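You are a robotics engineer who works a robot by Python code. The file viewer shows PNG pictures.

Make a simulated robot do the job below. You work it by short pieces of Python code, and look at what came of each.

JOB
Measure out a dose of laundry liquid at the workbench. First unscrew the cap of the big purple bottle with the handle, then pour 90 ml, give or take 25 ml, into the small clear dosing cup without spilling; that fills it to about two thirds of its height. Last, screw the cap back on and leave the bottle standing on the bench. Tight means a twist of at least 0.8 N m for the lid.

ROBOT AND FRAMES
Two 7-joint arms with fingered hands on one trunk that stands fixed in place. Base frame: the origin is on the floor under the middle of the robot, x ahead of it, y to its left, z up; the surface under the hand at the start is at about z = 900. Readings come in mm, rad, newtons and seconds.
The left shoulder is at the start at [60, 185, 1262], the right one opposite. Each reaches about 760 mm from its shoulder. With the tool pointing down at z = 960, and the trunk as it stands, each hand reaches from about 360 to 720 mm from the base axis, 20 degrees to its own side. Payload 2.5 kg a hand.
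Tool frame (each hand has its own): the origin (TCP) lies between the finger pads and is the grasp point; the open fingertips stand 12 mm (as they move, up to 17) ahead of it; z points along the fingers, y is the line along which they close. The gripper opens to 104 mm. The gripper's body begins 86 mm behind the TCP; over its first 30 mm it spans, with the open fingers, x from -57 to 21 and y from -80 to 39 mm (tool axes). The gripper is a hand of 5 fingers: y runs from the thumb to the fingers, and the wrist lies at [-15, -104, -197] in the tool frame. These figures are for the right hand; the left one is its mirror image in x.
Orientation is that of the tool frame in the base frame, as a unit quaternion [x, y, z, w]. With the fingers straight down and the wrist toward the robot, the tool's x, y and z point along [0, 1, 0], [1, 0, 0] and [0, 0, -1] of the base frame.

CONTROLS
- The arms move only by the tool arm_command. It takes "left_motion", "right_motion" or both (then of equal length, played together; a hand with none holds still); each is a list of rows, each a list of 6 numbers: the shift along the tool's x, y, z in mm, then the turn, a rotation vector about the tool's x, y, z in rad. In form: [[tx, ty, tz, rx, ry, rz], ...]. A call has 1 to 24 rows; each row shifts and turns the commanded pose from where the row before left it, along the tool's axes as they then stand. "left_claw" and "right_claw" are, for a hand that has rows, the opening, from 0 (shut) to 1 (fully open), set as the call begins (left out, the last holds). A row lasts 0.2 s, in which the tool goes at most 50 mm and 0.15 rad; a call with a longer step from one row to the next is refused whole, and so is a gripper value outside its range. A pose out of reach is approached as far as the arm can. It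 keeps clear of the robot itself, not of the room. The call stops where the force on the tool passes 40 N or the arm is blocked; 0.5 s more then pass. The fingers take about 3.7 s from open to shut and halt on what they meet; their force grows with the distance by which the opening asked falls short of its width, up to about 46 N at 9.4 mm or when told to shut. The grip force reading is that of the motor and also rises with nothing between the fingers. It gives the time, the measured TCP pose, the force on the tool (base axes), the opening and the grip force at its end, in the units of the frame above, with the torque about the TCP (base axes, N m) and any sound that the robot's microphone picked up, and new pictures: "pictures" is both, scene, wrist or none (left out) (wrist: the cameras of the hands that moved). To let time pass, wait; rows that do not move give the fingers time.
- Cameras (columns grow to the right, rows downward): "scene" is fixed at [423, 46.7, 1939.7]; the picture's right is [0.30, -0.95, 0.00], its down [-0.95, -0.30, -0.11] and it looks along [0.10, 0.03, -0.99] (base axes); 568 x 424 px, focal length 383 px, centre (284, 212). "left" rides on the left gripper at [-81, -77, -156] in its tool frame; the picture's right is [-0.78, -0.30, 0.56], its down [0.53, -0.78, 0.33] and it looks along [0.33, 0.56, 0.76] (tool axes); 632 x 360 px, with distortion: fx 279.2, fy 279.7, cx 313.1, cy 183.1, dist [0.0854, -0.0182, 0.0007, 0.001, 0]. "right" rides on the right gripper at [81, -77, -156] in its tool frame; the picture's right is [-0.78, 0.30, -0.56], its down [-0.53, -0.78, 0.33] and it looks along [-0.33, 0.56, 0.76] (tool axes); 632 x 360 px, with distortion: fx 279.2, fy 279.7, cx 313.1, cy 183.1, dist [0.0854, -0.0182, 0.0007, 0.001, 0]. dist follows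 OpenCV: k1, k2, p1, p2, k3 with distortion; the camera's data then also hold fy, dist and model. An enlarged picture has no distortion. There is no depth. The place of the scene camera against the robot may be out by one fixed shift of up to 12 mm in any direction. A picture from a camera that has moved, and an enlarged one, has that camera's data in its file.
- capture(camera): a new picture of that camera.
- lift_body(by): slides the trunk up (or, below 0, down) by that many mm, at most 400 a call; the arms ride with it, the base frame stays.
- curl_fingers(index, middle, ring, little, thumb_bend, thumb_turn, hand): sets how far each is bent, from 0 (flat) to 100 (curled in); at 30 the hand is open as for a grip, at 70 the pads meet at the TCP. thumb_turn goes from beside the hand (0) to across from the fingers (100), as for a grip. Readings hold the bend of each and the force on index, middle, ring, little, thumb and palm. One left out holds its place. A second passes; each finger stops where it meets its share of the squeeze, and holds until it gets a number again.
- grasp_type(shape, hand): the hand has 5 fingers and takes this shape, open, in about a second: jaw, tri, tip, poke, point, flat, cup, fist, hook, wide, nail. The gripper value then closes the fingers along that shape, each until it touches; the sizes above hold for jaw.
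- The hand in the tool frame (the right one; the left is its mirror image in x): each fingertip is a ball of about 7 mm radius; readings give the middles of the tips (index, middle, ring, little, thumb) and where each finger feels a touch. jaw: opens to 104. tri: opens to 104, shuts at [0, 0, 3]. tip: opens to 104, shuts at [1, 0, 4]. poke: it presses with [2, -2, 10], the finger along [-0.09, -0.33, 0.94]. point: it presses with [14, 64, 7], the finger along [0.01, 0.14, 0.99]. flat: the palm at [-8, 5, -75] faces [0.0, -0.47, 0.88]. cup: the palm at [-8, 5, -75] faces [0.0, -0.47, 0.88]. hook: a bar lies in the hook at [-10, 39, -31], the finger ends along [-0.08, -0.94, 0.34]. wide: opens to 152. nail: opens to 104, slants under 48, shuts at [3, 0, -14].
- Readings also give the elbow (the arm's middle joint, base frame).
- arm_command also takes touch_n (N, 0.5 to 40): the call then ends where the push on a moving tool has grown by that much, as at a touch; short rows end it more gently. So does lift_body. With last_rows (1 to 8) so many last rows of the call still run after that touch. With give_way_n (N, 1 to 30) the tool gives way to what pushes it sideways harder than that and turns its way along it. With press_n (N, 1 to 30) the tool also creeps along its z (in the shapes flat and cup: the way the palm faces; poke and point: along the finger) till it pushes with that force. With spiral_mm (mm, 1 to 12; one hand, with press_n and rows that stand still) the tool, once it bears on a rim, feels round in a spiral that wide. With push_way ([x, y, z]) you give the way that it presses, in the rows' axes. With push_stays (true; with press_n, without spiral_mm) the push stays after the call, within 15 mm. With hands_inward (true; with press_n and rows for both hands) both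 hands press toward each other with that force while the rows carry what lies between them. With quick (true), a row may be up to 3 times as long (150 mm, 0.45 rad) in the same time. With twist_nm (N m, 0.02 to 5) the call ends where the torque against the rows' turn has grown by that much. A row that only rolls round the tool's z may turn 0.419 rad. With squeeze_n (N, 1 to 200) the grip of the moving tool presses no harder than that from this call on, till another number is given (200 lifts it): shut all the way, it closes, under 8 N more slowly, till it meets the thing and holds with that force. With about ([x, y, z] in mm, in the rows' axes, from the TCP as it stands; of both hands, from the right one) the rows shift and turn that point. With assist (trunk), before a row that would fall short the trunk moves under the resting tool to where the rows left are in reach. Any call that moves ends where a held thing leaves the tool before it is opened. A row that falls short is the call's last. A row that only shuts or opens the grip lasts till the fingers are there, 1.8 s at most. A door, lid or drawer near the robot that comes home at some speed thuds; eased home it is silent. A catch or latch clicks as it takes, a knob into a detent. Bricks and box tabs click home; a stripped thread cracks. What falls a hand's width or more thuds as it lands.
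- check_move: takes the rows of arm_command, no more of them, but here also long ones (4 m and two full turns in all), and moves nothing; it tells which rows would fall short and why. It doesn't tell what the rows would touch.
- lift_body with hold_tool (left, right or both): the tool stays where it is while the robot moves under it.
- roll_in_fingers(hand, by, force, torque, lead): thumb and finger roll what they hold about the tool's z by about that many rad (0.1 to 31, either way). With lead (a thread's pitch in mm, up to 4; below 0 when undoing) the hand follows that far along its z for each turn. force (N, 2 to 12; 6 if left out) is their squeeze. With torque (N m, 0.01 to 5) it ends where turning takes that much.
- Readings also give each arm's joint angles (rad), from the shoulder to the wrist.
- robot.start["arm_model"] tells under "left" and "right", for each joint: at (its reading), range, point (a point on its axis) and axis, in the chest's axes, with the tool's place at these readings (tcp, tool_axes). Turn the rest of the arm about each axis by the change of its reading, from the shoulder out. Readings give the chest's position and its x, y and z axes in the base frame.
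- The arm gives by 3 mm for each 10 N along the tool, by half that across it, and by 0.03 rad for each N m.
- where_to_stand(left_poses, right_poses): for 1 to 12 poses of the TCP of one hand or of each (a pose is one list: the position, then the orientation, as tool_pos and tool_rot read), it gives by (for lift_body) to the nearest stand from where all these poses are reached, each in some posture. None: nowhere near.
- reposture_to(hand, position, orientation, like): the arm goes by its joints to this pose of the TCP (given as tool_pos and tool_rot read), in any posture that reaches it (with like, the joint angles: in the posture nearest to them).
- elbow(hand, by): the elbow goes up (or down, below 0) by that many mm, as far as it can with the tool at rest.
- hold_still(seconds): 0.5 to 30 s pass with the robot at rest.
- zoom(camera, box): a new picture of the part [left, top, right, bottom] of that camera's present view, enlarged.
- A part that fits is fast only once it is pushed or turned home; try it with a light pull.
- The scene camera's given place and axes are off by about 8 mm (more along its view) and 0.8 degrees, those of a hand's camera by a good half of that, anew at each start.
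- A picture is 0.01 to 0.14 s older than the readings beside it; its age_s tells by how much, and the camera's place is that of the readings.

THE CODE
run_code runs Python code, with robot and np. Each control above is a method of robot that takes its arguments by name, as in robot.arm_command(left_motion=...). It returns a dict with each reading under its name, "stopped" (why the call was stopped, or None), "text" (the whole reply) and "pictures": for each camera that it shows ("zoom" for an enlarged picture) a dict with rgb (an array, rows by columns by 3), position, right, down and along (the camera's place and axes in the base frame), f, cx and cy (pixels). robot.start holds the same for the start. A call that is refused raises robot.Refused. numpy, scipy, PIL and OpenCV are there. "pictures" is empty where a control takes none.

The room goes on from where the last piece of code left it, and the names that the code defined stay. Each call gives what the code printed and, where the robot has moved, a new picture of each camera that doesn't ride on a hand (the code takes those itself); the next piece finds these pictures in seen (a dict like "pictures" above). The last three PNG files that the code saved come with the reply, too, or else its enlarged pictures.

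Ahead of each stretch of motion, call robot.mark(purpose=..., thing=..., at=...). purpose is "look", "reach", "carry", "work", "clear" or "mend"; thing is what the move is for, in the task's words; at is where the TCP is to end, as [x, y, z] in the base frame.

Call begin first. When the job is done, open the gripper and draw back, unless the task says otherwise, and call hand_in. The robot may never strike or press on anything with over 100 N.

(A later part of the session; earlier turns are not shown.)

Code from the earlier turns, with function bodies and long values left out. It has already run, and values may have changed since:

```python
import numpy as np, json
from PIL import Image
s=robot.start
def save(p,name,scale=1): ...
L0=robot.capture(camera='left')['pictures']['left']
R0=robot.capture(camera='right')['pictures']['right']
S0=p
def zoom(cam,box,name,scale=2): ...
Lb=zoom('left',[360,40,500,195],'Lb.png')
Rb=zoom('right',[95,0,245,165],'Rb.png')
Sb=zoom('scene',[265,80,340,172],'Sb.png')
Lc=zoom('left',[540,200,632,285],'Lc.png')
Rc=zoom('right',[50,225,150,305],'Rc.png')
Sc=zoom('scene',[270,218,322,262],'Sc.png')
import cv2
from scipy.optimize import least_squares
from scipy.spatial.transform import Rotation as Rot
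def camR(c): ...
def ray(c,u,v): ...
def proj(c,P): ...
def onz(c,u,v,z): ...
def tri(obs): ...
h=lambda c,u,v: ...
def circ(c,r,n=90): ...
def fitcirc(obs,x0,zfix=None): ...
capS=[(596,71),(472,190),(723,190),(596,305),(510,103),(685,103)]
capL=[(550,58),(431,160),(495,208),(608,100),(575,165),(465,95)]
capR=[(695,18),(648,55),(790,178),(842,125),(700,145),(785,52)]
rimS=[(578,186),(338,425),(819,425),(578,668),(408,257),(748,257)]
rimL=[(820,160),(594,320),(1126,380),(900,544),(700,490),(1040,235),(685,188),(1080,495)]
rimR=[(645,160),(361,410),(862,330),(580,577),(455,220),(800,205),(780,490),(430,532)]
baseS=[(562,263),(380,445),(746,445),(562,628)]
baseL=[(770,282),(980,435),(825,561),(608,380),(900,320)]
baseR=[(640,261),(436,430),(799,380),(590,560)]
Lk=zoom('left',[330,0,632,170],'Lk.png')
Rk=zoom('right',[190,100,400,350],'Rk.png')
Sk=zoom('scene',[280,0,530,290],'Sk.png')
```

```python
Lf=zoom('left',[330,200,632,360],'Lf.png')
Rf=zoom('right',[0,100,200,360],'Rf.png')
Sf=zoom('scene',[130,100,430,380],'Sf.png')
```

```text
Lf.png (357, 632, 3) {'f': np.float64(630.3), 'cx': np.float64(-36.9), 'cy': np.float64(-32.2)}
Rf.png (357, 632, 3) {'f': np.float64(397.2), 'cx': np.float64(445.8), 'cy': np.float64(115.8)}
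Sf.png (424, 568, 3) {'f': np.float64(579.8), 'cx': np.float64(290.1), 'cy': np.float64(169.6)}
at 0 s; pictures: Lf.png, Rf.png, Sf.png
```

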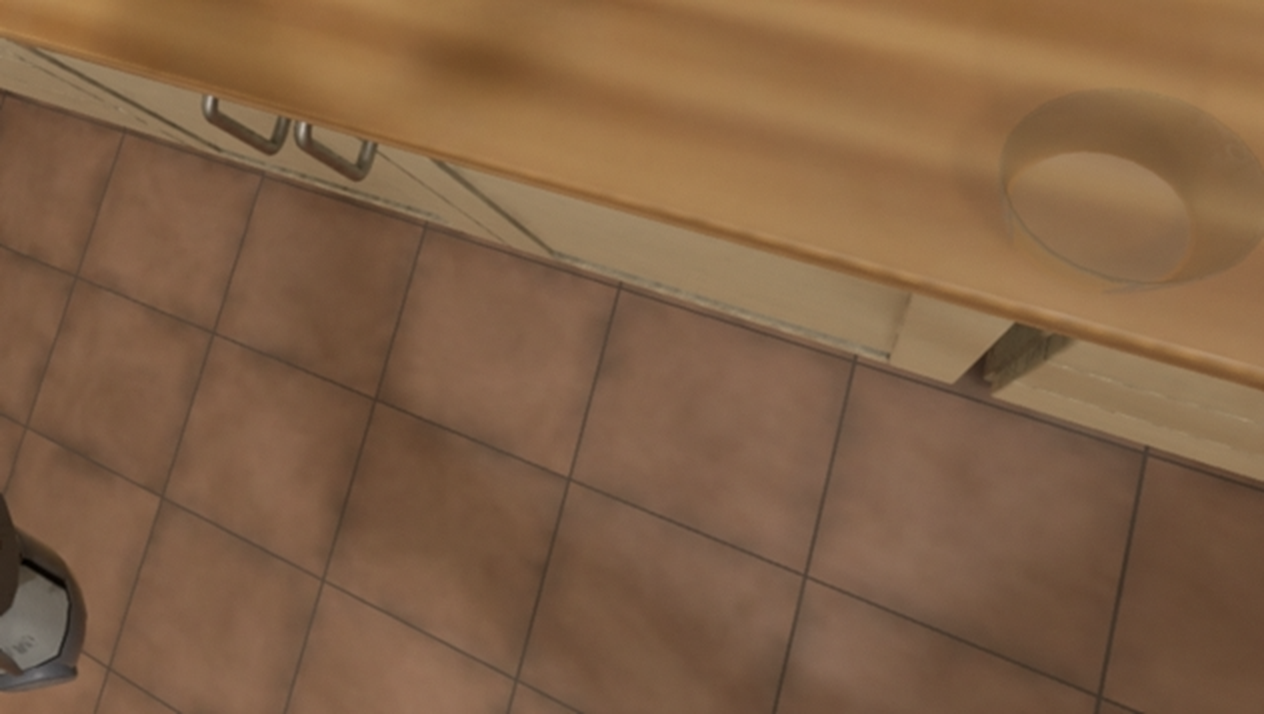

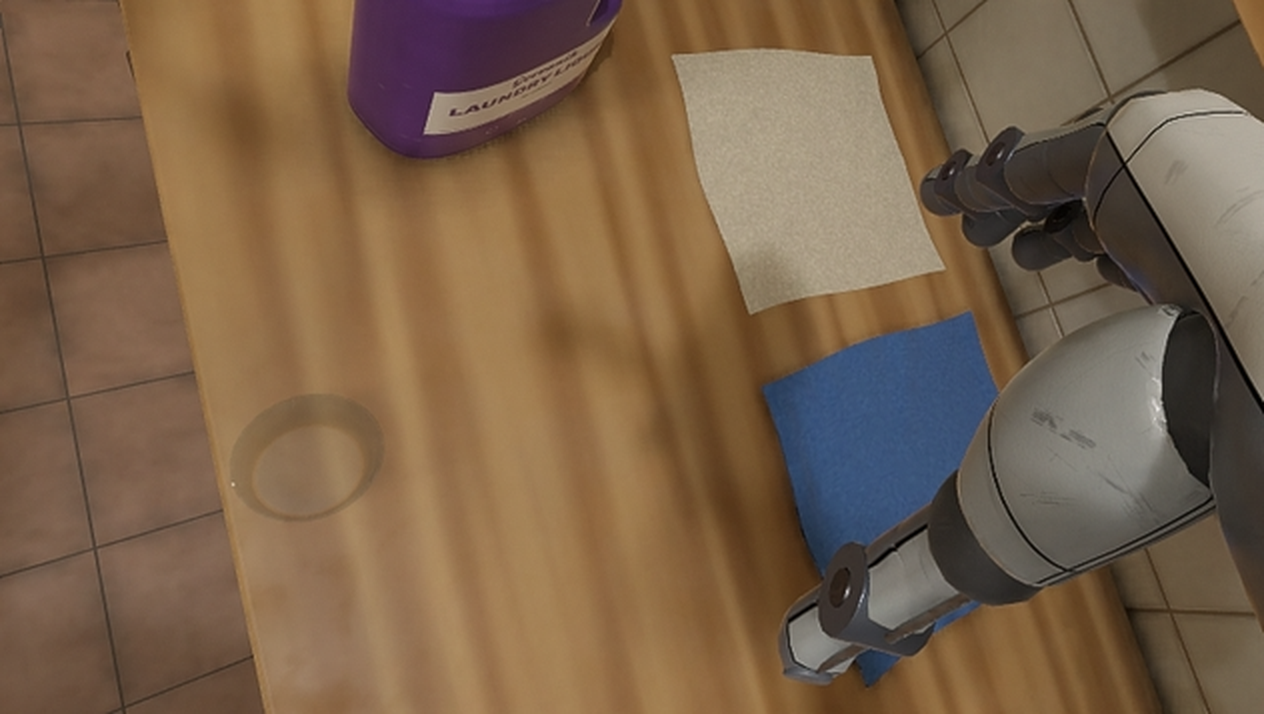

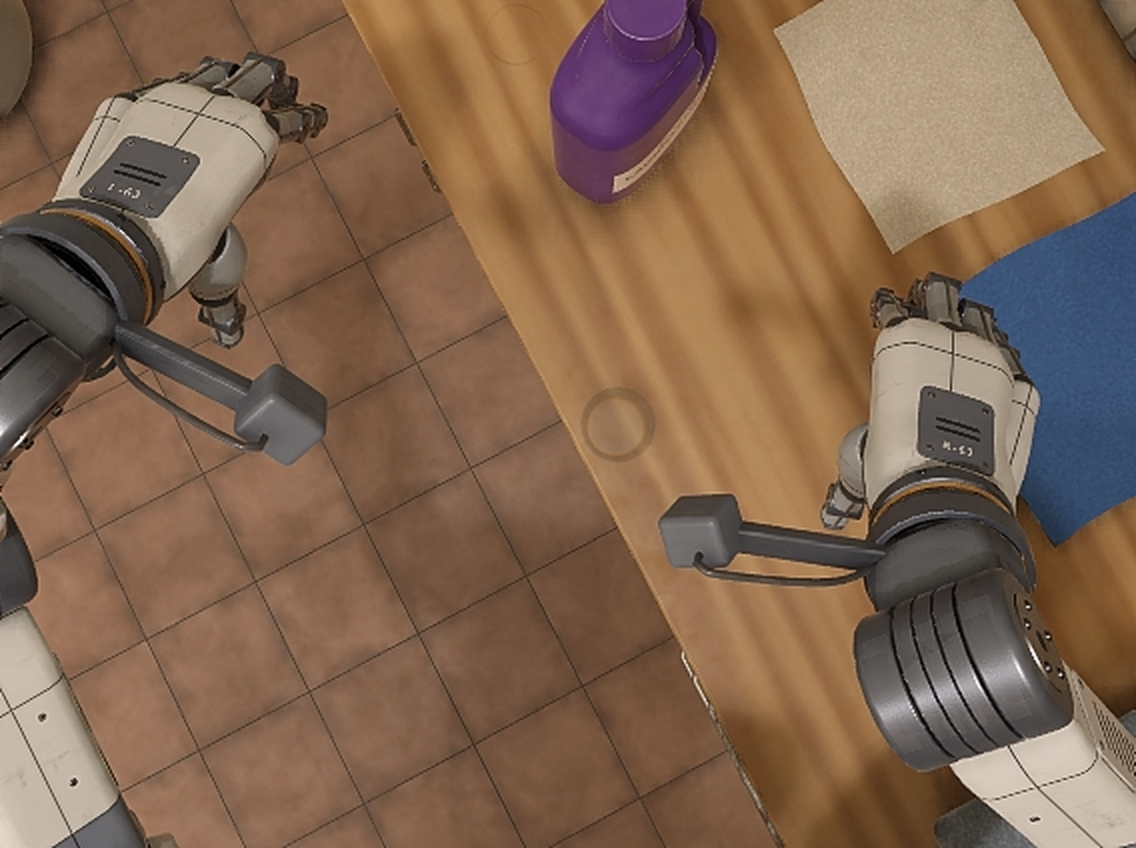

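```python
tL=[(76,276),(214,333),(376,400),(569,479),(805,576),(1100,697),(162,496),(324,580),(517,681),(25,426),(108,667)]
tR=[(19,124),(42,256),(68,397),(95,548),(124,708)]
tS=[(311,158),(364,260),(417,363),(471,468),(527,576),(584,686),(642,797),(363,524),(417,633),(473,745),(255,580),(308,691),(363,803),(146,638),(199,749),(94,529)]
for c,t in((Lf,tL),(Rf,tR),(Sf,tS)):
    print([tuple(np.round(onz(c,u/2,v/2,0)[:2]).astype(int).tolist()) for u,v in t])
def pose(r,side): return np.array(r[side+'_tool_pos'],float),Rot.from_quat(r[side+'_tool_rot']).as_matrix()
for side,c in(('right',Rk),('left',L0)):
    P,Rm=pose(s,side); T=P+np.array(s[side+'_fingertips'])@Rm.T
    print(side,proj(c,T)*2,proj(Sf,T)*2)
print(proj(Sf,[L0['position'],R0['position']])*2)
```

```text
[(924, 789), (781, 647), (638, 505), (497, 364), (355, 222), (213, 79), (641, 789), (497, 646), (355, 505), (783, 933), (499, 932)]
[(782, 639), (642, 499), (500, 358), (358, 215), (216, 73)]
[(781, 643), (640, 500), (501, 359), (362, 218), (222, 75), (82, -68), (-57, -209), (221, 360), (80, 219), (-61, 76), (81, 500), (-61, 359), (-201, 217), (-61, 639), (-201, 498), (79, 781)]
right [[724.873 195.047]
 [770.128 225.438]
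 [824.337 256.212]
 [910.791 268.761]
 [590.616 664.272]] [[ 904.196  323.383]
 [ 934.472  330.364]
 [ 968.125  340.482]
 [1006.796  348.945]
 [ 855.993  537.814]]
left [[602.92  333.602]
 [571.502 354.59 ]
 [534.645 371.895]
 [475.032 382.689]
 [699.946 656.642]] [[324.015 136.676]
 [293.873 123.703]
 [261.004 110.822]
 [219.471  96.796]
 [237.685 350.077]]
[[300.383 425.756]
 [735.959 545.423]]
at 0 s; pictures: none, as the robot has not moved
```

```python
for c in (L0,Lb,Lc,Lk,Lf): c['id']='L'
for c in (R0,Rb,Rc,Rk,Rf): c['id']='R'
for c in (S0,Sb,Sc,Sk,Sf): c['id']='S'
CORR={k:np.zeros(6) for k in 'LRS'}
def fix(c,corr=None):
    d=(corr or CORR)[c['id']]; M=camR(c); M2=M@Rot.from_rotvec(d[3:]).as_matrix()
    q=dict(c); q['position']=np.array(c['position'])+M@d[:3]; q['right'],q['down'],q['along']=M2.T; return q
PTS={ # name:(kind,[(cam,u,v) in 2x px])
 'g1':('t',[(Lb,752,217),(Rb,904,514),(Sb,985,276),(Lk,556,362),(Rk,457,59),(Sk,492,322)]),
 'g2':('t',[(Lk,668,28),(Rk,663,60),(Sk,694,226)]),
 'g3':('t',[(Rk,739,279),(Sk,812,437)]),
 'g4':('t',[(Lk,1147,352),(Rk,537,326),(Sk,608,538)]),
 'b2':('t',[(Rk,765,322),(Sk,847,475)]),
 'b4':('t',[(Rk,659,710),(Sk,764,821)]),
 'ring':('t0',[(Lb,431,576),(Sb,205,289)]),
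 'labTL':('f',[(Lb,772,530),(Rb,529,574),(Sb,501,722)]),
 'labBL':('f',[(Lb,796,586),(Rb,513,638),(Sb,498,771)]),
 'spot':('f',[(Lb,539,398),(Rb,513,244),(Sb,388,415)]),
 'print':('f',[(Lk,198,365),(Sk,380,134)]),
 'next':('f',[(Lk,131,368),(Sk,356,91)]),
}
CIRC={'cap':([(Sb,capS),(Lb,capL),(Rb,capR)],[740,92,1174,28]),'rim':([(Sc,rimS),(Lc,rimL),(Rc,rimR)],[460,20,950,32]),'base':([(Sc,baseS),(Lc,baseL),(Rc,baseR)],[460,20,900,26])}
TILES=[(Lf,tL),(Rf,tR),(Sf,tS)]
ZT=[900,2.]
def bundle(verbose=True):
    names=list(PTS); cn=list(CIRC)
    x0=np.r_[CORR['L'],CORR['R'],CORR['S'],500,360,np.pi/4,200,900]
    for n in names: x0=np.r_[x0,tri([(fix(c),u/2,v/2) for c,u,v in PTS[n][1]])[0]]
    for n in cn: x0=np.r_[x0,CIRC[n][1]]
    def res(x):
        co={'L':x[:6],'R':x[6:12],'S':x[12:18]}; out=[]; cache={}
        def F(c):
            if id(c) not in cache: cache[id(c)]=fix(c,co)
            return cache[id(c)]
        for k,sp,sr in(('L',2.8,.005),('R',2.8,.005),('S',7,.009)):
            out+=list(co[k][:3]/sp)+list(co[k][3:]/sr)
        g0=x[18:20];a=x[20];w=x[21];zt=x[22]; E=np.array([[np.cos(a),np.sin(a)],[-np.sin(a),np.cos(a)]])
        out+=[(w-200)/.5,(zt-ZT[0])/ZT[1]]
        for c,t in TILES:
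            for u,v in t:
                q=E@(onz(F(c),u/2,v/2,0)[:2]-g0)/w; out+=list((q-np.round(q))*w/1.5)
        i=23
        for n in names:
            P=x[i:i+3]; i+=3; kind,obs=PTS[n]
            if kind=='t': out.append((P[2]-zt-1)/1.)
            if kind=='t0': out.append((P[2]-zt)/.5)
            for c,u,v in obs: out+=list((proj(F(c),P)[0]*2-[u,v])/1.3)
        for n in cn:
            C=x[i:i+4]; i+=4
            if n=='base': out.append((C[2]-zt-1)/1.)
            for c,pts in CIRC[n][0]:
                for u,v in pts:
                    P=onz(F(c),u/2,v/2,C[2]); out.append((np.hypot(*(P[:2]-C[:2]))-C[3])/.7)
        return np.array(out)
    r=least_squares(res,x0,x_scale='jac',loss='soft_l1',f_scale=2); x=r.x
    CORR.update({'L':x[:6],'R':x[6:12],'S':x[12:18]})
    sd=np.sqrt(np.diag(np.linalg.pinv(r.jac.T@r.jac)))
    out={}; i=23
    print('rms',np.sqrt(np.mean(r.fun**2)),'max',np.abs(r.fun).max(),CORR,x[18:23])
    for n in names: out[n]=x[i:i+3]; i+=3; verbose and print(n,out[n],sd[i-3:i])
    for n in cn: out[n]=x[i:i+4]; i+=4; print(n,out[n],sd[i-4:i])
    return out
W=bundle()
```

```text
rms 0.6274965744422966 max 2.6744177744650925 {'L': array([ 6.084, -3.591,  2.138,  0.   ,  0.   , -0.001]), 'R': array([-5.424, -2.89 , -5.124,  0.001,  0.005, -0.004]), 'S': array([  8.361,   9.311, -11.484,   0.002,  -0.002,   0.006])} [499.79  355.733   0.784 200.246 899.028]
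g1 [857.242 -14.511 900.171] [3.97  3.554 2.065]
g2 [1009.391 -175.835  899.773] [4.853 4.072 2.122]
g3 [ 837.423 -339.955  900.022] [4.265 4.183 2.146]
g4 [ 684.864 -178.73   899.971] [3.527 3.586 2.123]
b2 [ 811.807 -381.329  900.184] [4.228 4.279 2.15 ]
b4 [ 471.747 -388.246  900.075] [3.398 3.984 2.15 ]
ring [782.609 214.05  899.032] [3.734 3.545 1.964]
labTL [ 652.815   81.617 1003.906] [3.299 3.203 2.702]
labBL [652.862  81.157 947.142] [3.367 3.259 2.857]
spot [ 690.811  125.443 1112.756] [3.264 3.16  2.029]
print [989.91  140.603 934.167] [5.524 3.789 4.528]
next [1025.141  175.888  934.18 ] [5.656 3.88  4.427]
cap [ 732.063   88.067 1183.667   27.695] [3.297 3.141 1.839 0.228]
rim [458.061  17.964 968.837  31.881] [2.904 3.14  3.025 0.246]
base [457.861  17.7   899.747  25.776] [2.973 3.216 2.125 0.234]
at 0 s; pictures: none, as the robot has not moved
```

```python
def zoom(cam,box,name,scale=2):
    q=robot.zoom(camera=cam,box=[int(b) for b in box])['pictures']['zoom']; save(q,name,scale); q['id']=cam[0].upper(); return q
def cap_(cam,name,scale=2):
    q=robot.capture(camera=cam)['pictures'][cam]; save(q,name,scale); q['id']=cam[0].upper(); return q
def overlay(c,name,polys=(),pts=(),scale=2,balls=()):
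    im=cv2.resize(np.asarray(c['rgb']).astype(np.uint8),None,fx=scale,fy=scale,interpolation=cv2.INTER_CUBIC).copy(); f=fix(c)
    for P in polys:
        for uv in proj(f,P)*scale:
            if np.all(np.abs(uv)<5000): cv2.circle(im,tuple(np.round(uv).astype(int).tolist()),1,(0,255,0),-1)
    for P in pts:
        uv=proj(f,P)[0]*scale; cv2.drawMarker(im,tuple(np.round(uv).astype(int).tolist()),(255,255,0),cv2.MARKER_CROSS,10,1)
    for P,r in balls:
        d=P-f['position']; d/=np.linalg.norm(d); a=np.cross(d,[.3,.5,.8]); a/=np.linalg.norm(a); b=np.cross(d,a); t=np.linspace(0,6.283,30)
        for uv in proj(f,P+r*(np.outer(np.cos(t),a)+np.outer(np.sin(t),b)))*scale: cv2.circle(im,tuple(np.round(uv).astype(int).tolist()),1,(0,255,255),-1)
    Image.fromarray(im).save(name)
Lt=zoom('left',[200,130,380,360],'Lt.png'); Rt=zoom('right',[250,130,430,360],'Rt.png')
for side,c,n in(('left',Lt,'Lt.png'),('right',Rt,'Rt.png')):
    P,Rm=pose(s,side); T=P+np.array(s[side+'_fingertips'])@Rm.T
    overlay(c,n,balls=[(t,7) for t in T])
```

```text
at 0 s; pictures: Lt.png, Rt.png
```

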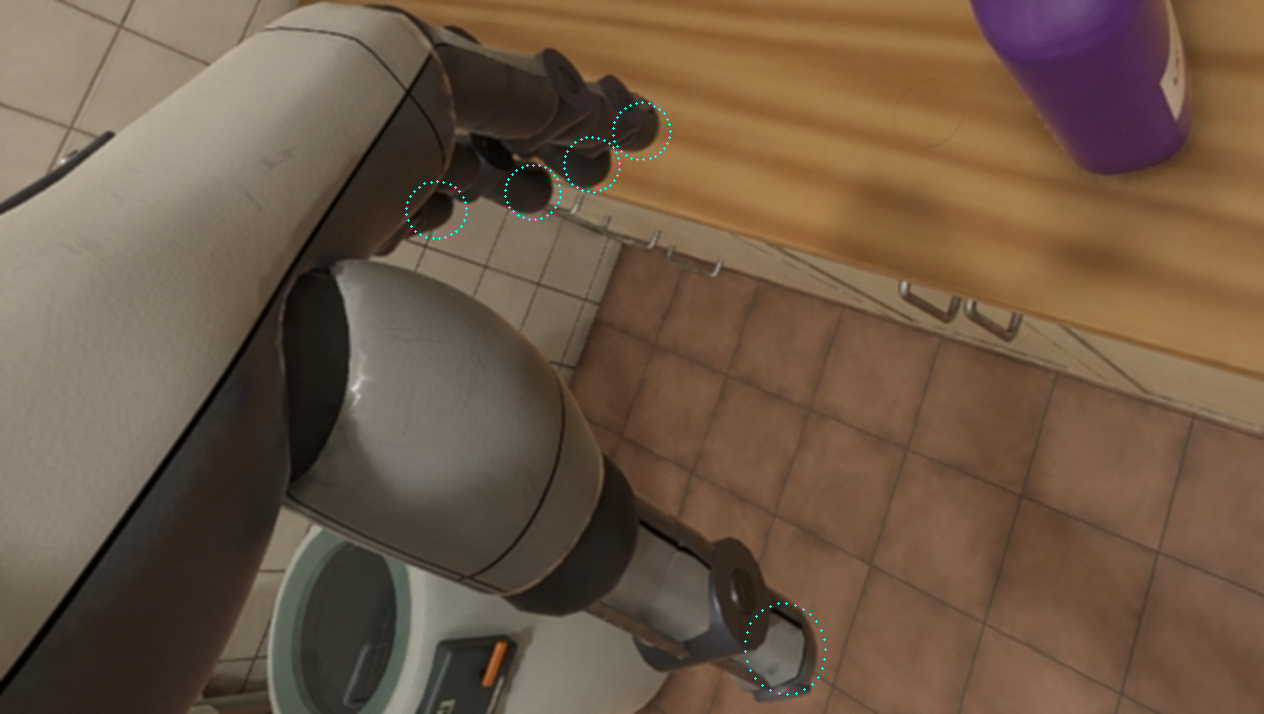

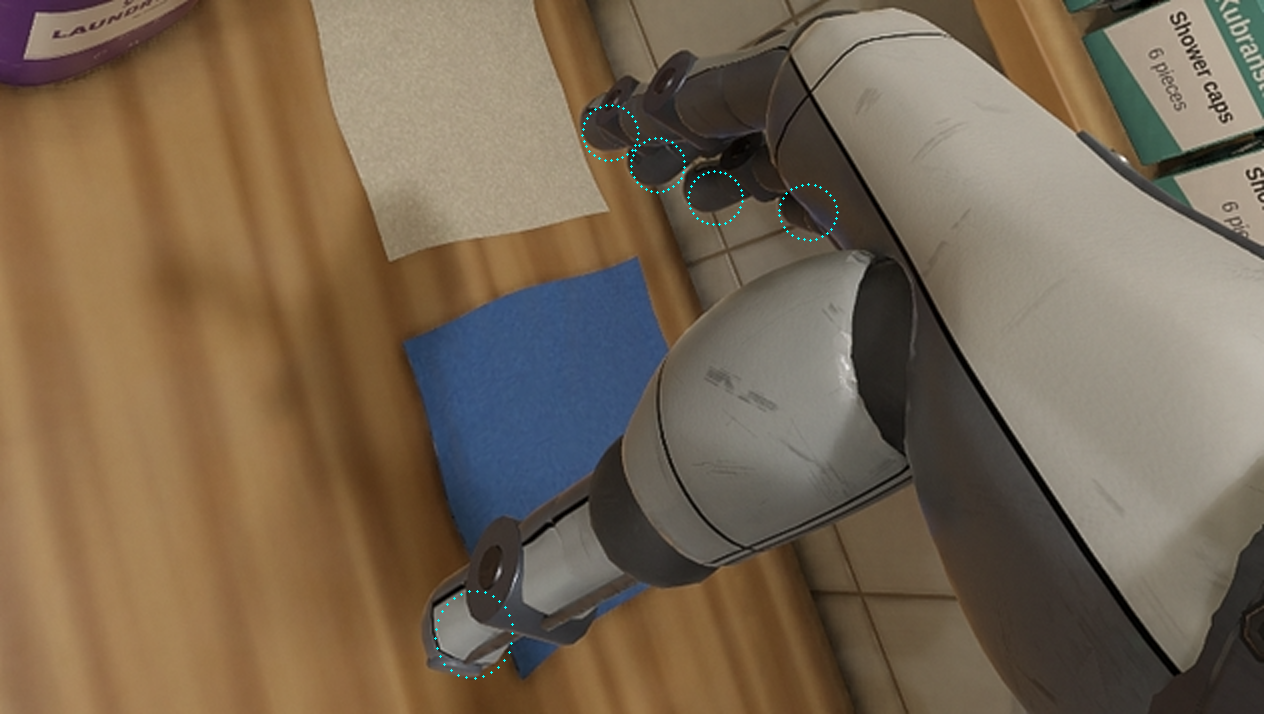

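```python
tipsR=np.array([[6,58.2,3],[-11,59.7,4],[-28,59.7,0],[-42.7,56.8,-19.3],[0,-58.7,2]])
KNOWN=[]
P,Rm=pose(s,'left'); T=P+(tipsR*[-1,1,1])@Rm.T
KNOWN+=[(Lt,T[0],634,125,6),(Lt,T[1],586,162,6),(Lt,T[2],528,188,6),(Lt,T[4],777,652,10)]
P,Rm=pose(s,'right'); T=P+tipsR@Rm.T
KNOWN+=[(Rt,T[0],607,126,6),(Rt,T[1],655,163,6),(Rt,T[2],710,187,6),(Rt,T[4],462,630,10)]
import inspect
def bundle(verbose=True):
    names=list(PTS); cn=list(CIRC)
    x0=np.r_[CORR['L'],CORR['R'],CORR['S'],500,357,np.pi/4,200,900]
    for n in names: x0=np.r_[x0,tri([(fix(c),u/2,v/2) for c,u,v in PTS[n][1]])[0]]
    for n in cn: x0=np.r_[x0,CIRC[n][1]]
    def res(x):
        co={'L':x[:6],'R':x[6:12],'S':x[12:18]}; out=[]; cache={}
        def F(c):
            if id(c) not in cache: cache[id(c)]=fix(c,co)
            return cache[id(c)]
        for k,sp,sr in(('L',4,.005),('R',4,.005),('S',8,.009)):
            out+=list(co[k][:3]/sp)+list(co[k][3:]/sr)
        g0=x[18:20];a=x[20];w=x[21];zt=x[22]; E=np.array([[np.cos(a),np.sin(a)],[-np.sin(a),np.cos(a)]])
        out+=[(w-200)/.3,(zt-ZT[0])/ZT[1]]
        for c,P,u,v,sg in KNOWN: out+=list((proj(F(c),P)[0]*2-[u,v])/sg)
        for c,t in TILES:
            for u,v in t:
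                q=E@(onz(F(c),u/2,v/2,0)[:2]-g0)/w; out+=list((q-np.round(q))*w/1.5)
        i=23
        for n in names:
            P=x[i:i+3]; i+=3; kind,obs=PTS[n]
            if kind=='t': out.append((P[2]-zt-1)/1.)
            if kind=='t0': out.append((P[2]-zt)/.5)
            for c,u,v in obs: out+=list((proj(F(c),P)[0]*2-[u,v])/1.5)
        for n in cn:
            C=x[i:i+4]; i+=4
            if n=='base': out.append((C[2]-zt-1)/1.)
            for c,pts in CIRC[n][0]:
                for u,v in pts:
                    P=onz(F(c),u/2,v/2,C[2]); out.append((np.hypot(*(P[:2]-C[:2]))-C[3])/.7)
        return np.array(out)
    r=least_squares(res,x0,x_scale='jac',loss='soft_l1',f_scale=2); x=r.x
    CORR.update({'L':x[:6],'R':x[6:12],'S':x[12:18]})
    sd=np.sqrt(np.diag(np.linalg.pinv(r.jac.T@r.jac)))
    out={}; i=23
    print('rms',np.sqrt(np.mean(r.fun**2)),'max',np.abs(r.fun).max(),CORR,x[18:23])
    for n in names: out[n]=x[i:i+3]; i+=3; verbose and print(n,out[n],sd[i-3:i])
    for n in cn: out[n]=x[i:i+4]; i+=4; print(n,out[n],sd[i-4:i])
    return out
W=bundle()
def mask(c):
    a=np.asarray(c['rgb']).astype(float); m=((a[...,2]-a[...,1])>-2)&((a[...,0]-a[...,1])>8)
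    m=cv2.morphologyEx(m.astype(np.uint8),cv2.MORPH_OPEN,np.ones((3,3)))
    n,l,st,_=cv2.connectedComponentsWithStats(m); k=1+np.argmax(st[1:,4]); return (l==k).astype(np.uint8)
# vertical silhouettes -> tangent lines in xy ; bottom outline -> points
sil=[(Lb,560,530),(Lb,630,628),(Lb,745,290),(Lb,790,420),(Lb,815,520),(Rb,411,340),(Rb,394,560),(Rb,800,478),(Sb,309,530),(Sb,321,680),(Sb,812,350)]
bot=[(Lb,660,658),(Lb,700,667),(Lb,760,655),(Lb,800,630),(Rb,405,608),(Rb,450,657),(Rb,520,678),(Rb,600,660),(Rb,700,609),(Rb,750,563),(Sb,340,730),(Sb,400,782),(Sb,470,802),(Sb,530,782),(Sb,600,722),(Sb,700,598)]
def sup(x,n=240):
    cx,cy,az,a,b,e=x[:6]; t=np.linspace(0,2*np.pi,n,endpoint=False)
    X=a*np.sign(np.cos(t))*np.abs(np.cos(t))**(2/e); Y=b*np.sign(np.sin(t))*np.abs(np.sin(t))**(2/e)
    return np.stack([cx+X*np.cos(az)-Y*np.sin(az),cy+X*np.sin(az)+Y*np.cos(az)],1)
def sd_(x,P):
    cx,cy,az,a,b,e=x[:6]; d=P[:2]-[cx,cy]; X=d[0]*np.cos(az)+d[1]*np.sin(az); Y=-d[0]*np.sin(az)+d[1]*np.cos(az)
    k=(abs(X/a)**e+abs(Y/b)**e)**(1/e); return np.hypot(X,Y)*(1-1/k)
def rb(x):
    Q=sup(x,720); out=[]
    for c,u,v in sil:
        o,d=ray(fix(c),u/2,v/2); n=np.array([-d[1],d[0]]); n/=np.linalg.norm(n); dd=(Q-o[:2])@n
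        out.append(dd.min() if dd.mean()>0 else -dd.max())
    for c,u,v in bot: out.append(sd_(x,onz(fix(c),u/2,v/2,906))+1.5)
    out.append(sd_(x,W['labTL'])-.3)
    return out
r=least_squares(rb,[730,90,-.35,80,45,3],loss='soft_l1'); B=r.x; print(B,np.degrees(B[2]),np.round(r.fun,1))
polys=[np.c_[sup(B,120),np.full(120,z)] for z in (903,1000,1090)]+[circ(W['cap'][:3],W['cap'][3],40),circ(W['cap'][:3]-[0,0,38],W['cap'][3],40)]
for c,n in((Lb,'Lb.png'),(Rb,'Rb.png'),(Sb,'Sb.png')): overlay(c,n,polys)
```

```text
rms 0.5758402680882692 max 2.703280794435319 {'L': array([ 7.374, -3.263,  1.626,  0.   ,  0.001, -0.002]), 'R': array([-4.988, -1.663, -5.166,  0.002,  0.005, -0.005]), 'S': array([  8.639,  10.435, -11.167,   0.002,  -0.001,   0.005])} [498.524 353.225   0.785 200.127 898.96 ]
g1 [856.282 -15.68  900.061] [2.441 1.485 2.048]
g2 [1008.578 -176.843  899.763] [3.32  2.176 2.1  ]
g3 [ 836.856 -341.211  899.966] [2.808 2.386 2.124]
g4 [ 684.148 -180.035  899.913] [2.041 1.642 2.104]
b2 [ 811.307 -382.646  900.09 ] [2.776 2.499 2.127]
b4 [ 471.169 -389.859  900.007] [2.004 2.201 2.127]
ring [781.364 212.724 898.96 ] [2.217 1.449 1.941]
labTL [ 651.807   80.342 1003.741] [1.875 1.017 2.817]
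labBL [651.863  79.834 946.964] [1.965 1.098 3.051]
spot [ 689.736  124.286 1112.548] [1.798 0.944 1.979]
print [988.771 139.553 933.908] [4.788 1.81  5.046]
next [1023.977  174.858  933.87 ] [4.917 1.927 4.949]
cap [ 731.002   87.027 1183.473   27.679] [1.802 0.921 1.569 0.211]
rim [457.174  16.516 968.67   31.875] [1.369 1.022 2.997 0.219]
base [456.967  16.191 899.667  25.769] [1.464 1.124 2.1   0.221]
[731.809  86.652  -0.332  85.999  47.179   2.764] -19.007646989158342 [ 0.2 -0.1 -0.5  0.1 -3.3 -0.1 -0.9 -0.4 -0.4 -0.1  0.1  1.  -0.2 -0.4  0.  -0.3  0.2  1.2  2.   2.9  0.5  0.7  0.6  0.  -0.5 -1.  -0.1 -0.5]
at 0 s; pictures: Lb.png, Rb.png, Sb.png
```

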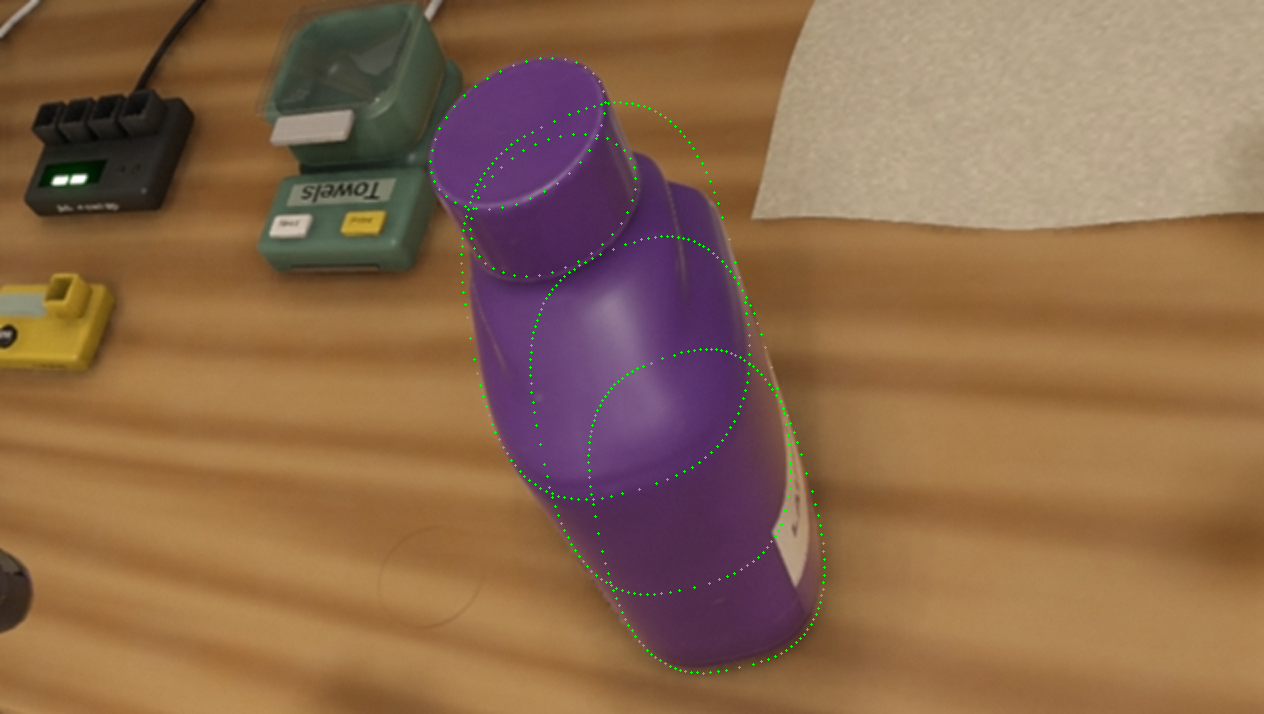

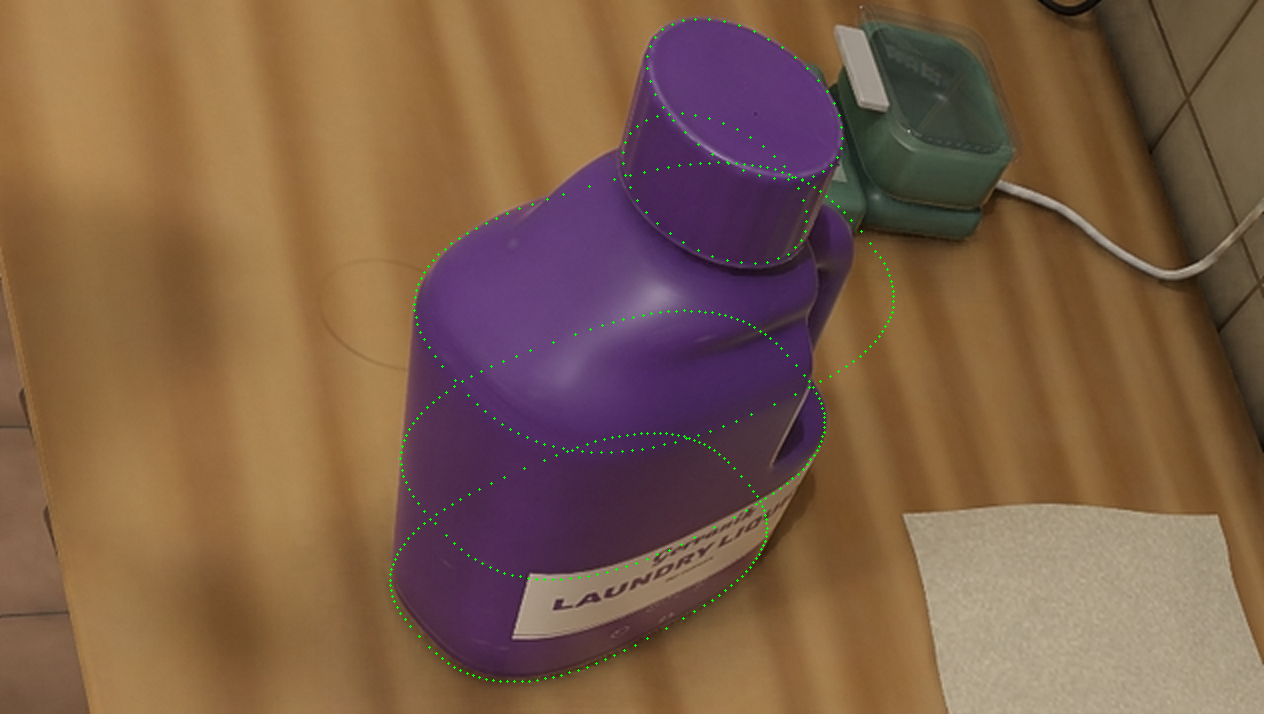

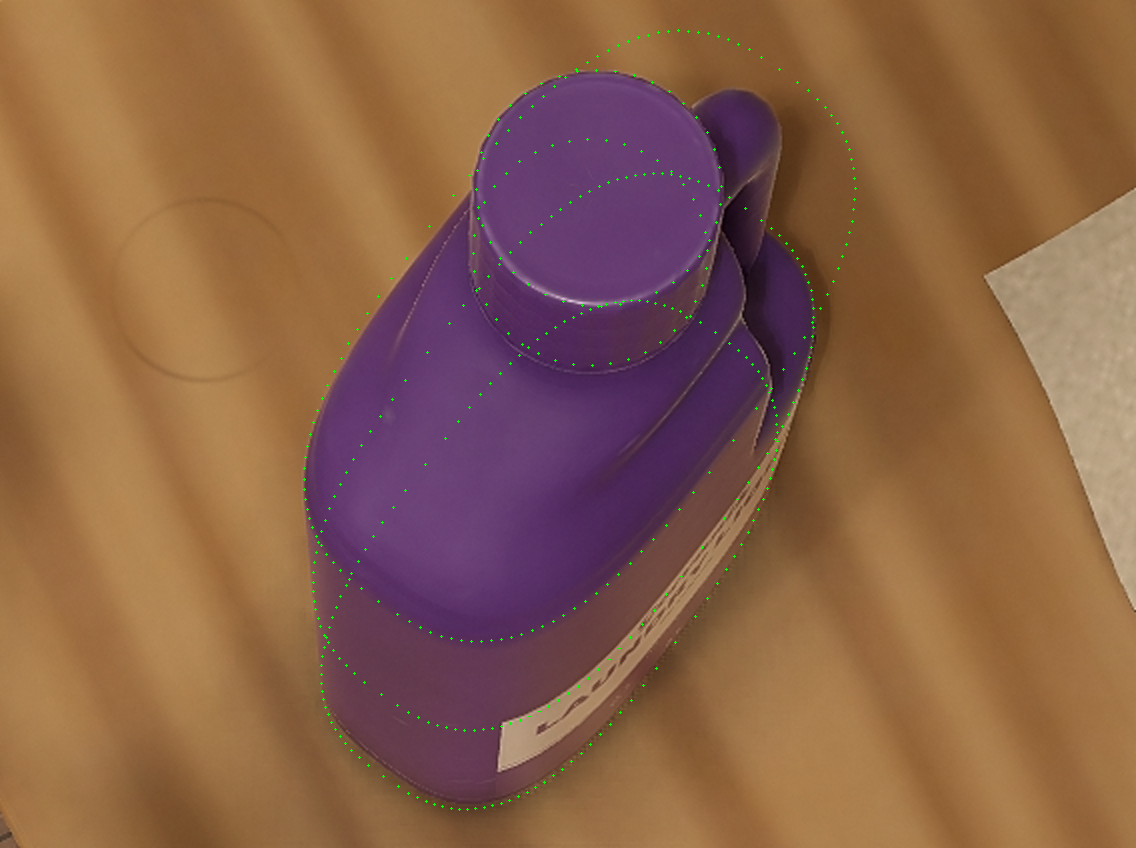

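```python
Sd=zoom('scene',[380,280,568,424],'Sd.png')
H=lambda c,u,v:(fix(c),u/2,v/2)
print('box corner',tri([H(Sk,960,262),H(R0,925,188)]),tri([H(Sk,1016,350),H(R0,965,265)]))
print('edge',[onz(fix(Sk),u/2,v/2,900) for u,v in((0,150),(180,490),(362,847))])
print('device',[onz(fix(S0),u/2,v/2,z) for u,v,z in((803,742,960),(975,648,960),(1040,660,1200),(1030,840,1200),(1040,660,1300),(1030,840,1300))])
AM=s['arm_model']
def fk(side,q,cz=1261.6,full=False):
    m=AM[side]; R=np.eye(3); t=np.zeros(3); pts=[]; axs=[]
    for i in range(7):
        p_=np.array(m['point'][i]); a=np.array(m['axis'][i]); a=a/np.linalg.norm(a)
        pts.append(R@p_+t+[0,0,cz]); axs.append(R@a)
        Ri=Rot.from_rotvec(a*(q[i]-m['at'][i])).as_matrix(); t=t+R@(p_-Ri@p_); R=R@Ri
    P=R@np.array(m['tcp'])+t+[0,0,cz]; M=R@np.array(m['tool_axes']).T
    return (P,M,np.array(pts),np.array(axs)) if full else (P,M)
def ik(side,P,M,q0,cz=1261.6,it=60,center=0.05):
    q=np.array(q0,float); rg=np.array(AM[side]['range']); mid=rg.mean(1); hw=(rg[:,1]-rg[:,0])/2
    for k in range(it):
        p_,m_,pts,axs=fk(side,q,cz,True)
        e=np.r_[(P-p_)/300,Rot.from_matrix(M@m_.T).as_rotvec()]
        J=np.r_[np.cross(axs,p_-pts).T/300,axs.T]
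        Jp=J.T@np.linalg.inv(J@J.T+1e-4*np.eye(6)); u=(q-mid)/hw
        dq=Jp@e+(np.eye(7)-Jp@J)@(-center*u**5 if k<it-10 else np.zeros(7))
        dq*=min(1,.2/max(1e-9,np.abs(dq).max())); q=np.clip(q+dq,rg[:,0],rg[:,1])
    p_,m_,pts,axs=fk(side,q,cz,True)
    return q,np.linalg.norm(P-p_)+300*Rot.from_matrix(M@m_.T).magnitude(),pts
def Rz(d): return Rot.from_euler('z',d,degrees=True).as_matrix()
DOWN=np.array([[0,1,0],[1,0,0],[0,0,-1.]]).T
def Mdown(yaw): return Rz(yaw)@DOWN
SIDE=np.array([[0,0,-1.],[0,1,0],[1,0,0]]).T
def Mside(az,tilt=0): return Rz(az)@SIDE@Rz(tilt)
qL=np.array(s['left_joint angles']);qR=np.array(s['right_joint angles'])
print(fk('left',qL)[0],fk('right',qR)[0])
for name,q0 in(('asis',qR),('flip',qR*[1,1,1,1,1,-1,1]+[0,0,0,0,np.pi,0,np.pi])):
  for C in([590,40],[580,-30],[540,-100]):
    for cz in(1262,1380):
        ok=[]
        for sg in(1,-1):
            q=q0
            for y in range(20,20+sg*170,sg*10):
                q,e,pts=ik('right',np.array([*C,1160.]),Mdown(y),q,cz,it=30)
                if e>3: break
                last=(y,np.round(q,2).tolist(),np.round(pts[3]).tolist())
            ok.append(last)
        print(name,C,cz,ok)
```

```text
box corner (array([ 784.921, -239.363, 1337.34 ]), [0.0, 0.0]) (array([ 742.626, -281.02 , 1339.266]), [0.3, 0.3])
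edge [array([880.97 , 498.143, 900.   ]), array([607.762, 222.364, 900.   ]), array([338.275, -41.556, 900.   ])]
device [array([ 224.715, -328.325,  960.   ]), array([ 398.878, -504.794,  960.   ]), array([ 410.223, -435.613, 1200.   ]), array([ 248.89 , -464.604, 1200.   ]), array([ 410.803, -372.841, 1300.   ]), array([ 270.99 , -397.965, 1300.   ])]
[ 483.712  225.73  1367.135] [ 487.741 -102.72  1323.635]
asis [590, 40] 1262 [(30, [1.7, 0.15, -1.41, 1.0, -1.77, 1.18, -2.78], [327.0, -205.0, 1301.0]), (-30, [1.85, -0.23, -1.75, 0.65, -1.85, 1.52, -1.77], [309.0, -105.0, 1330.0])]
asis [590, 40] 1380 [(40, [1.51, 0.19, -1.55, 1.01, -1.72, 0.91, -2.98], [328.0, -216.0, 1364.0]), (-40, [1.59, -0.32, -1.81, 0.51, -2.0, 1.46, -1.55], [310.0, -81.0, 1380.0])]
asis [580, -30] 1262 [(30, [1.68, 0.39, -1.38, 1.23, -1.76, 1.21, -2.81], [315.0, -270.0, 1293.0]), (-60, [1.86, -0.23, -1.86, 0.53, -1.77, 1.75, -1.45], [310.0, -106.0, 1330.0])]
asis [580, -30] 1380 [(30, [1.48, 0.43, -1.51, 1.3, -1.9, 0.97, -2.73], [313.0, -280.0, 1359.0]), (-60, [1.62, -0.17, -1.86, 0.67, -1.92, 1.63, -1.26], [323.0, -121.0, 1388.0])]
asis [540, -100] 1262 [(30, [1.63, 0.69, -1.32, 1.54, -1.74, 1.25, -2.8], [280.0, -341.0, 1281.0]), (-90, [1.93, -0.07, -2.03, 0.71, -1.5, 1.95, -0.98], [314.0, -148.0, 1349.0])]
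asis [540, -100] 1380 [(30, [1.43, 0.73, -1.46, 1.6, -1.92, 0.99, -2.73], [273.0, -350.0, 1353.0]), (-100, [1.64, -0.12, -1.96, 0.57, -1.64, 1.89, -0.79], [326.0, -134.0, 1390.0])]
flip [590, 40] 1262 [(70, [1.7, -0.14, -1.06, 0.21, 1.6, -1.38, -0.88], [321.0, -130.0, 1307.0]), (-30, [1.76, -0.22, -1.5, 0.65, 1.03, -1.6, 1.34], [314.0, -106.0, 1313.0])]
flip [590, 40] 1380 [(70, [1.42, -0.01, -1.12, 0.51, 1.56, -1.19, -0.83], [328.0, -164.0, 1347.0]), (-40, [1.49, -0.31, -1.46, 0.52, 0.76, -1.54, 1.54], [310.0, -82.0, 1361.0])]
flip [580, -30] 1262 [(80, [1.66, 0.08, -1.07, 0.39, 1.7, -1.53, -1.05], [329.0, -188.0, 1296.0]), (-60, [1.8, -0.21, -1.66, 0.53, 1.15, -1.81, 1.67], [313.0, -108.0, 1320.0])]
flip [580, -30] 1380 [(80, [1.4, 0.16, -1.09, 0.58, 1.66, -1.34, -1.08], [327.0, -210.0, 1342.0]), (-60, [1.5, -0.15, -1.51, 0.67, 0.85, -1.74, 1.82], [323.0, -124.0, 1362.0])]
flip [540, -100] 1262 [(100, [1.65, 0.27, -1.14, 0.53, 1.87, -1.77, -1.35], [324.0, -239.0, 1290.0]), (-90, [1.91, -0.06, -1.94, 0.71, 1.55, -1.99, 2.16], [316.0, -151.0, 1343.0])]
flip [540, -100] 1380 [(110, [1.47, 0.14, -1.13, 0.28, 1.77, -1.72, -1.75], [329.0, -205.0, 1361.0]), (-100, [1.58, -0.1, -1.77, 0.57, 1.29, -1.95, 2.34], [327.0, -138.0, 1379.0])]
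at 0 s; pictures: Sd.png
```

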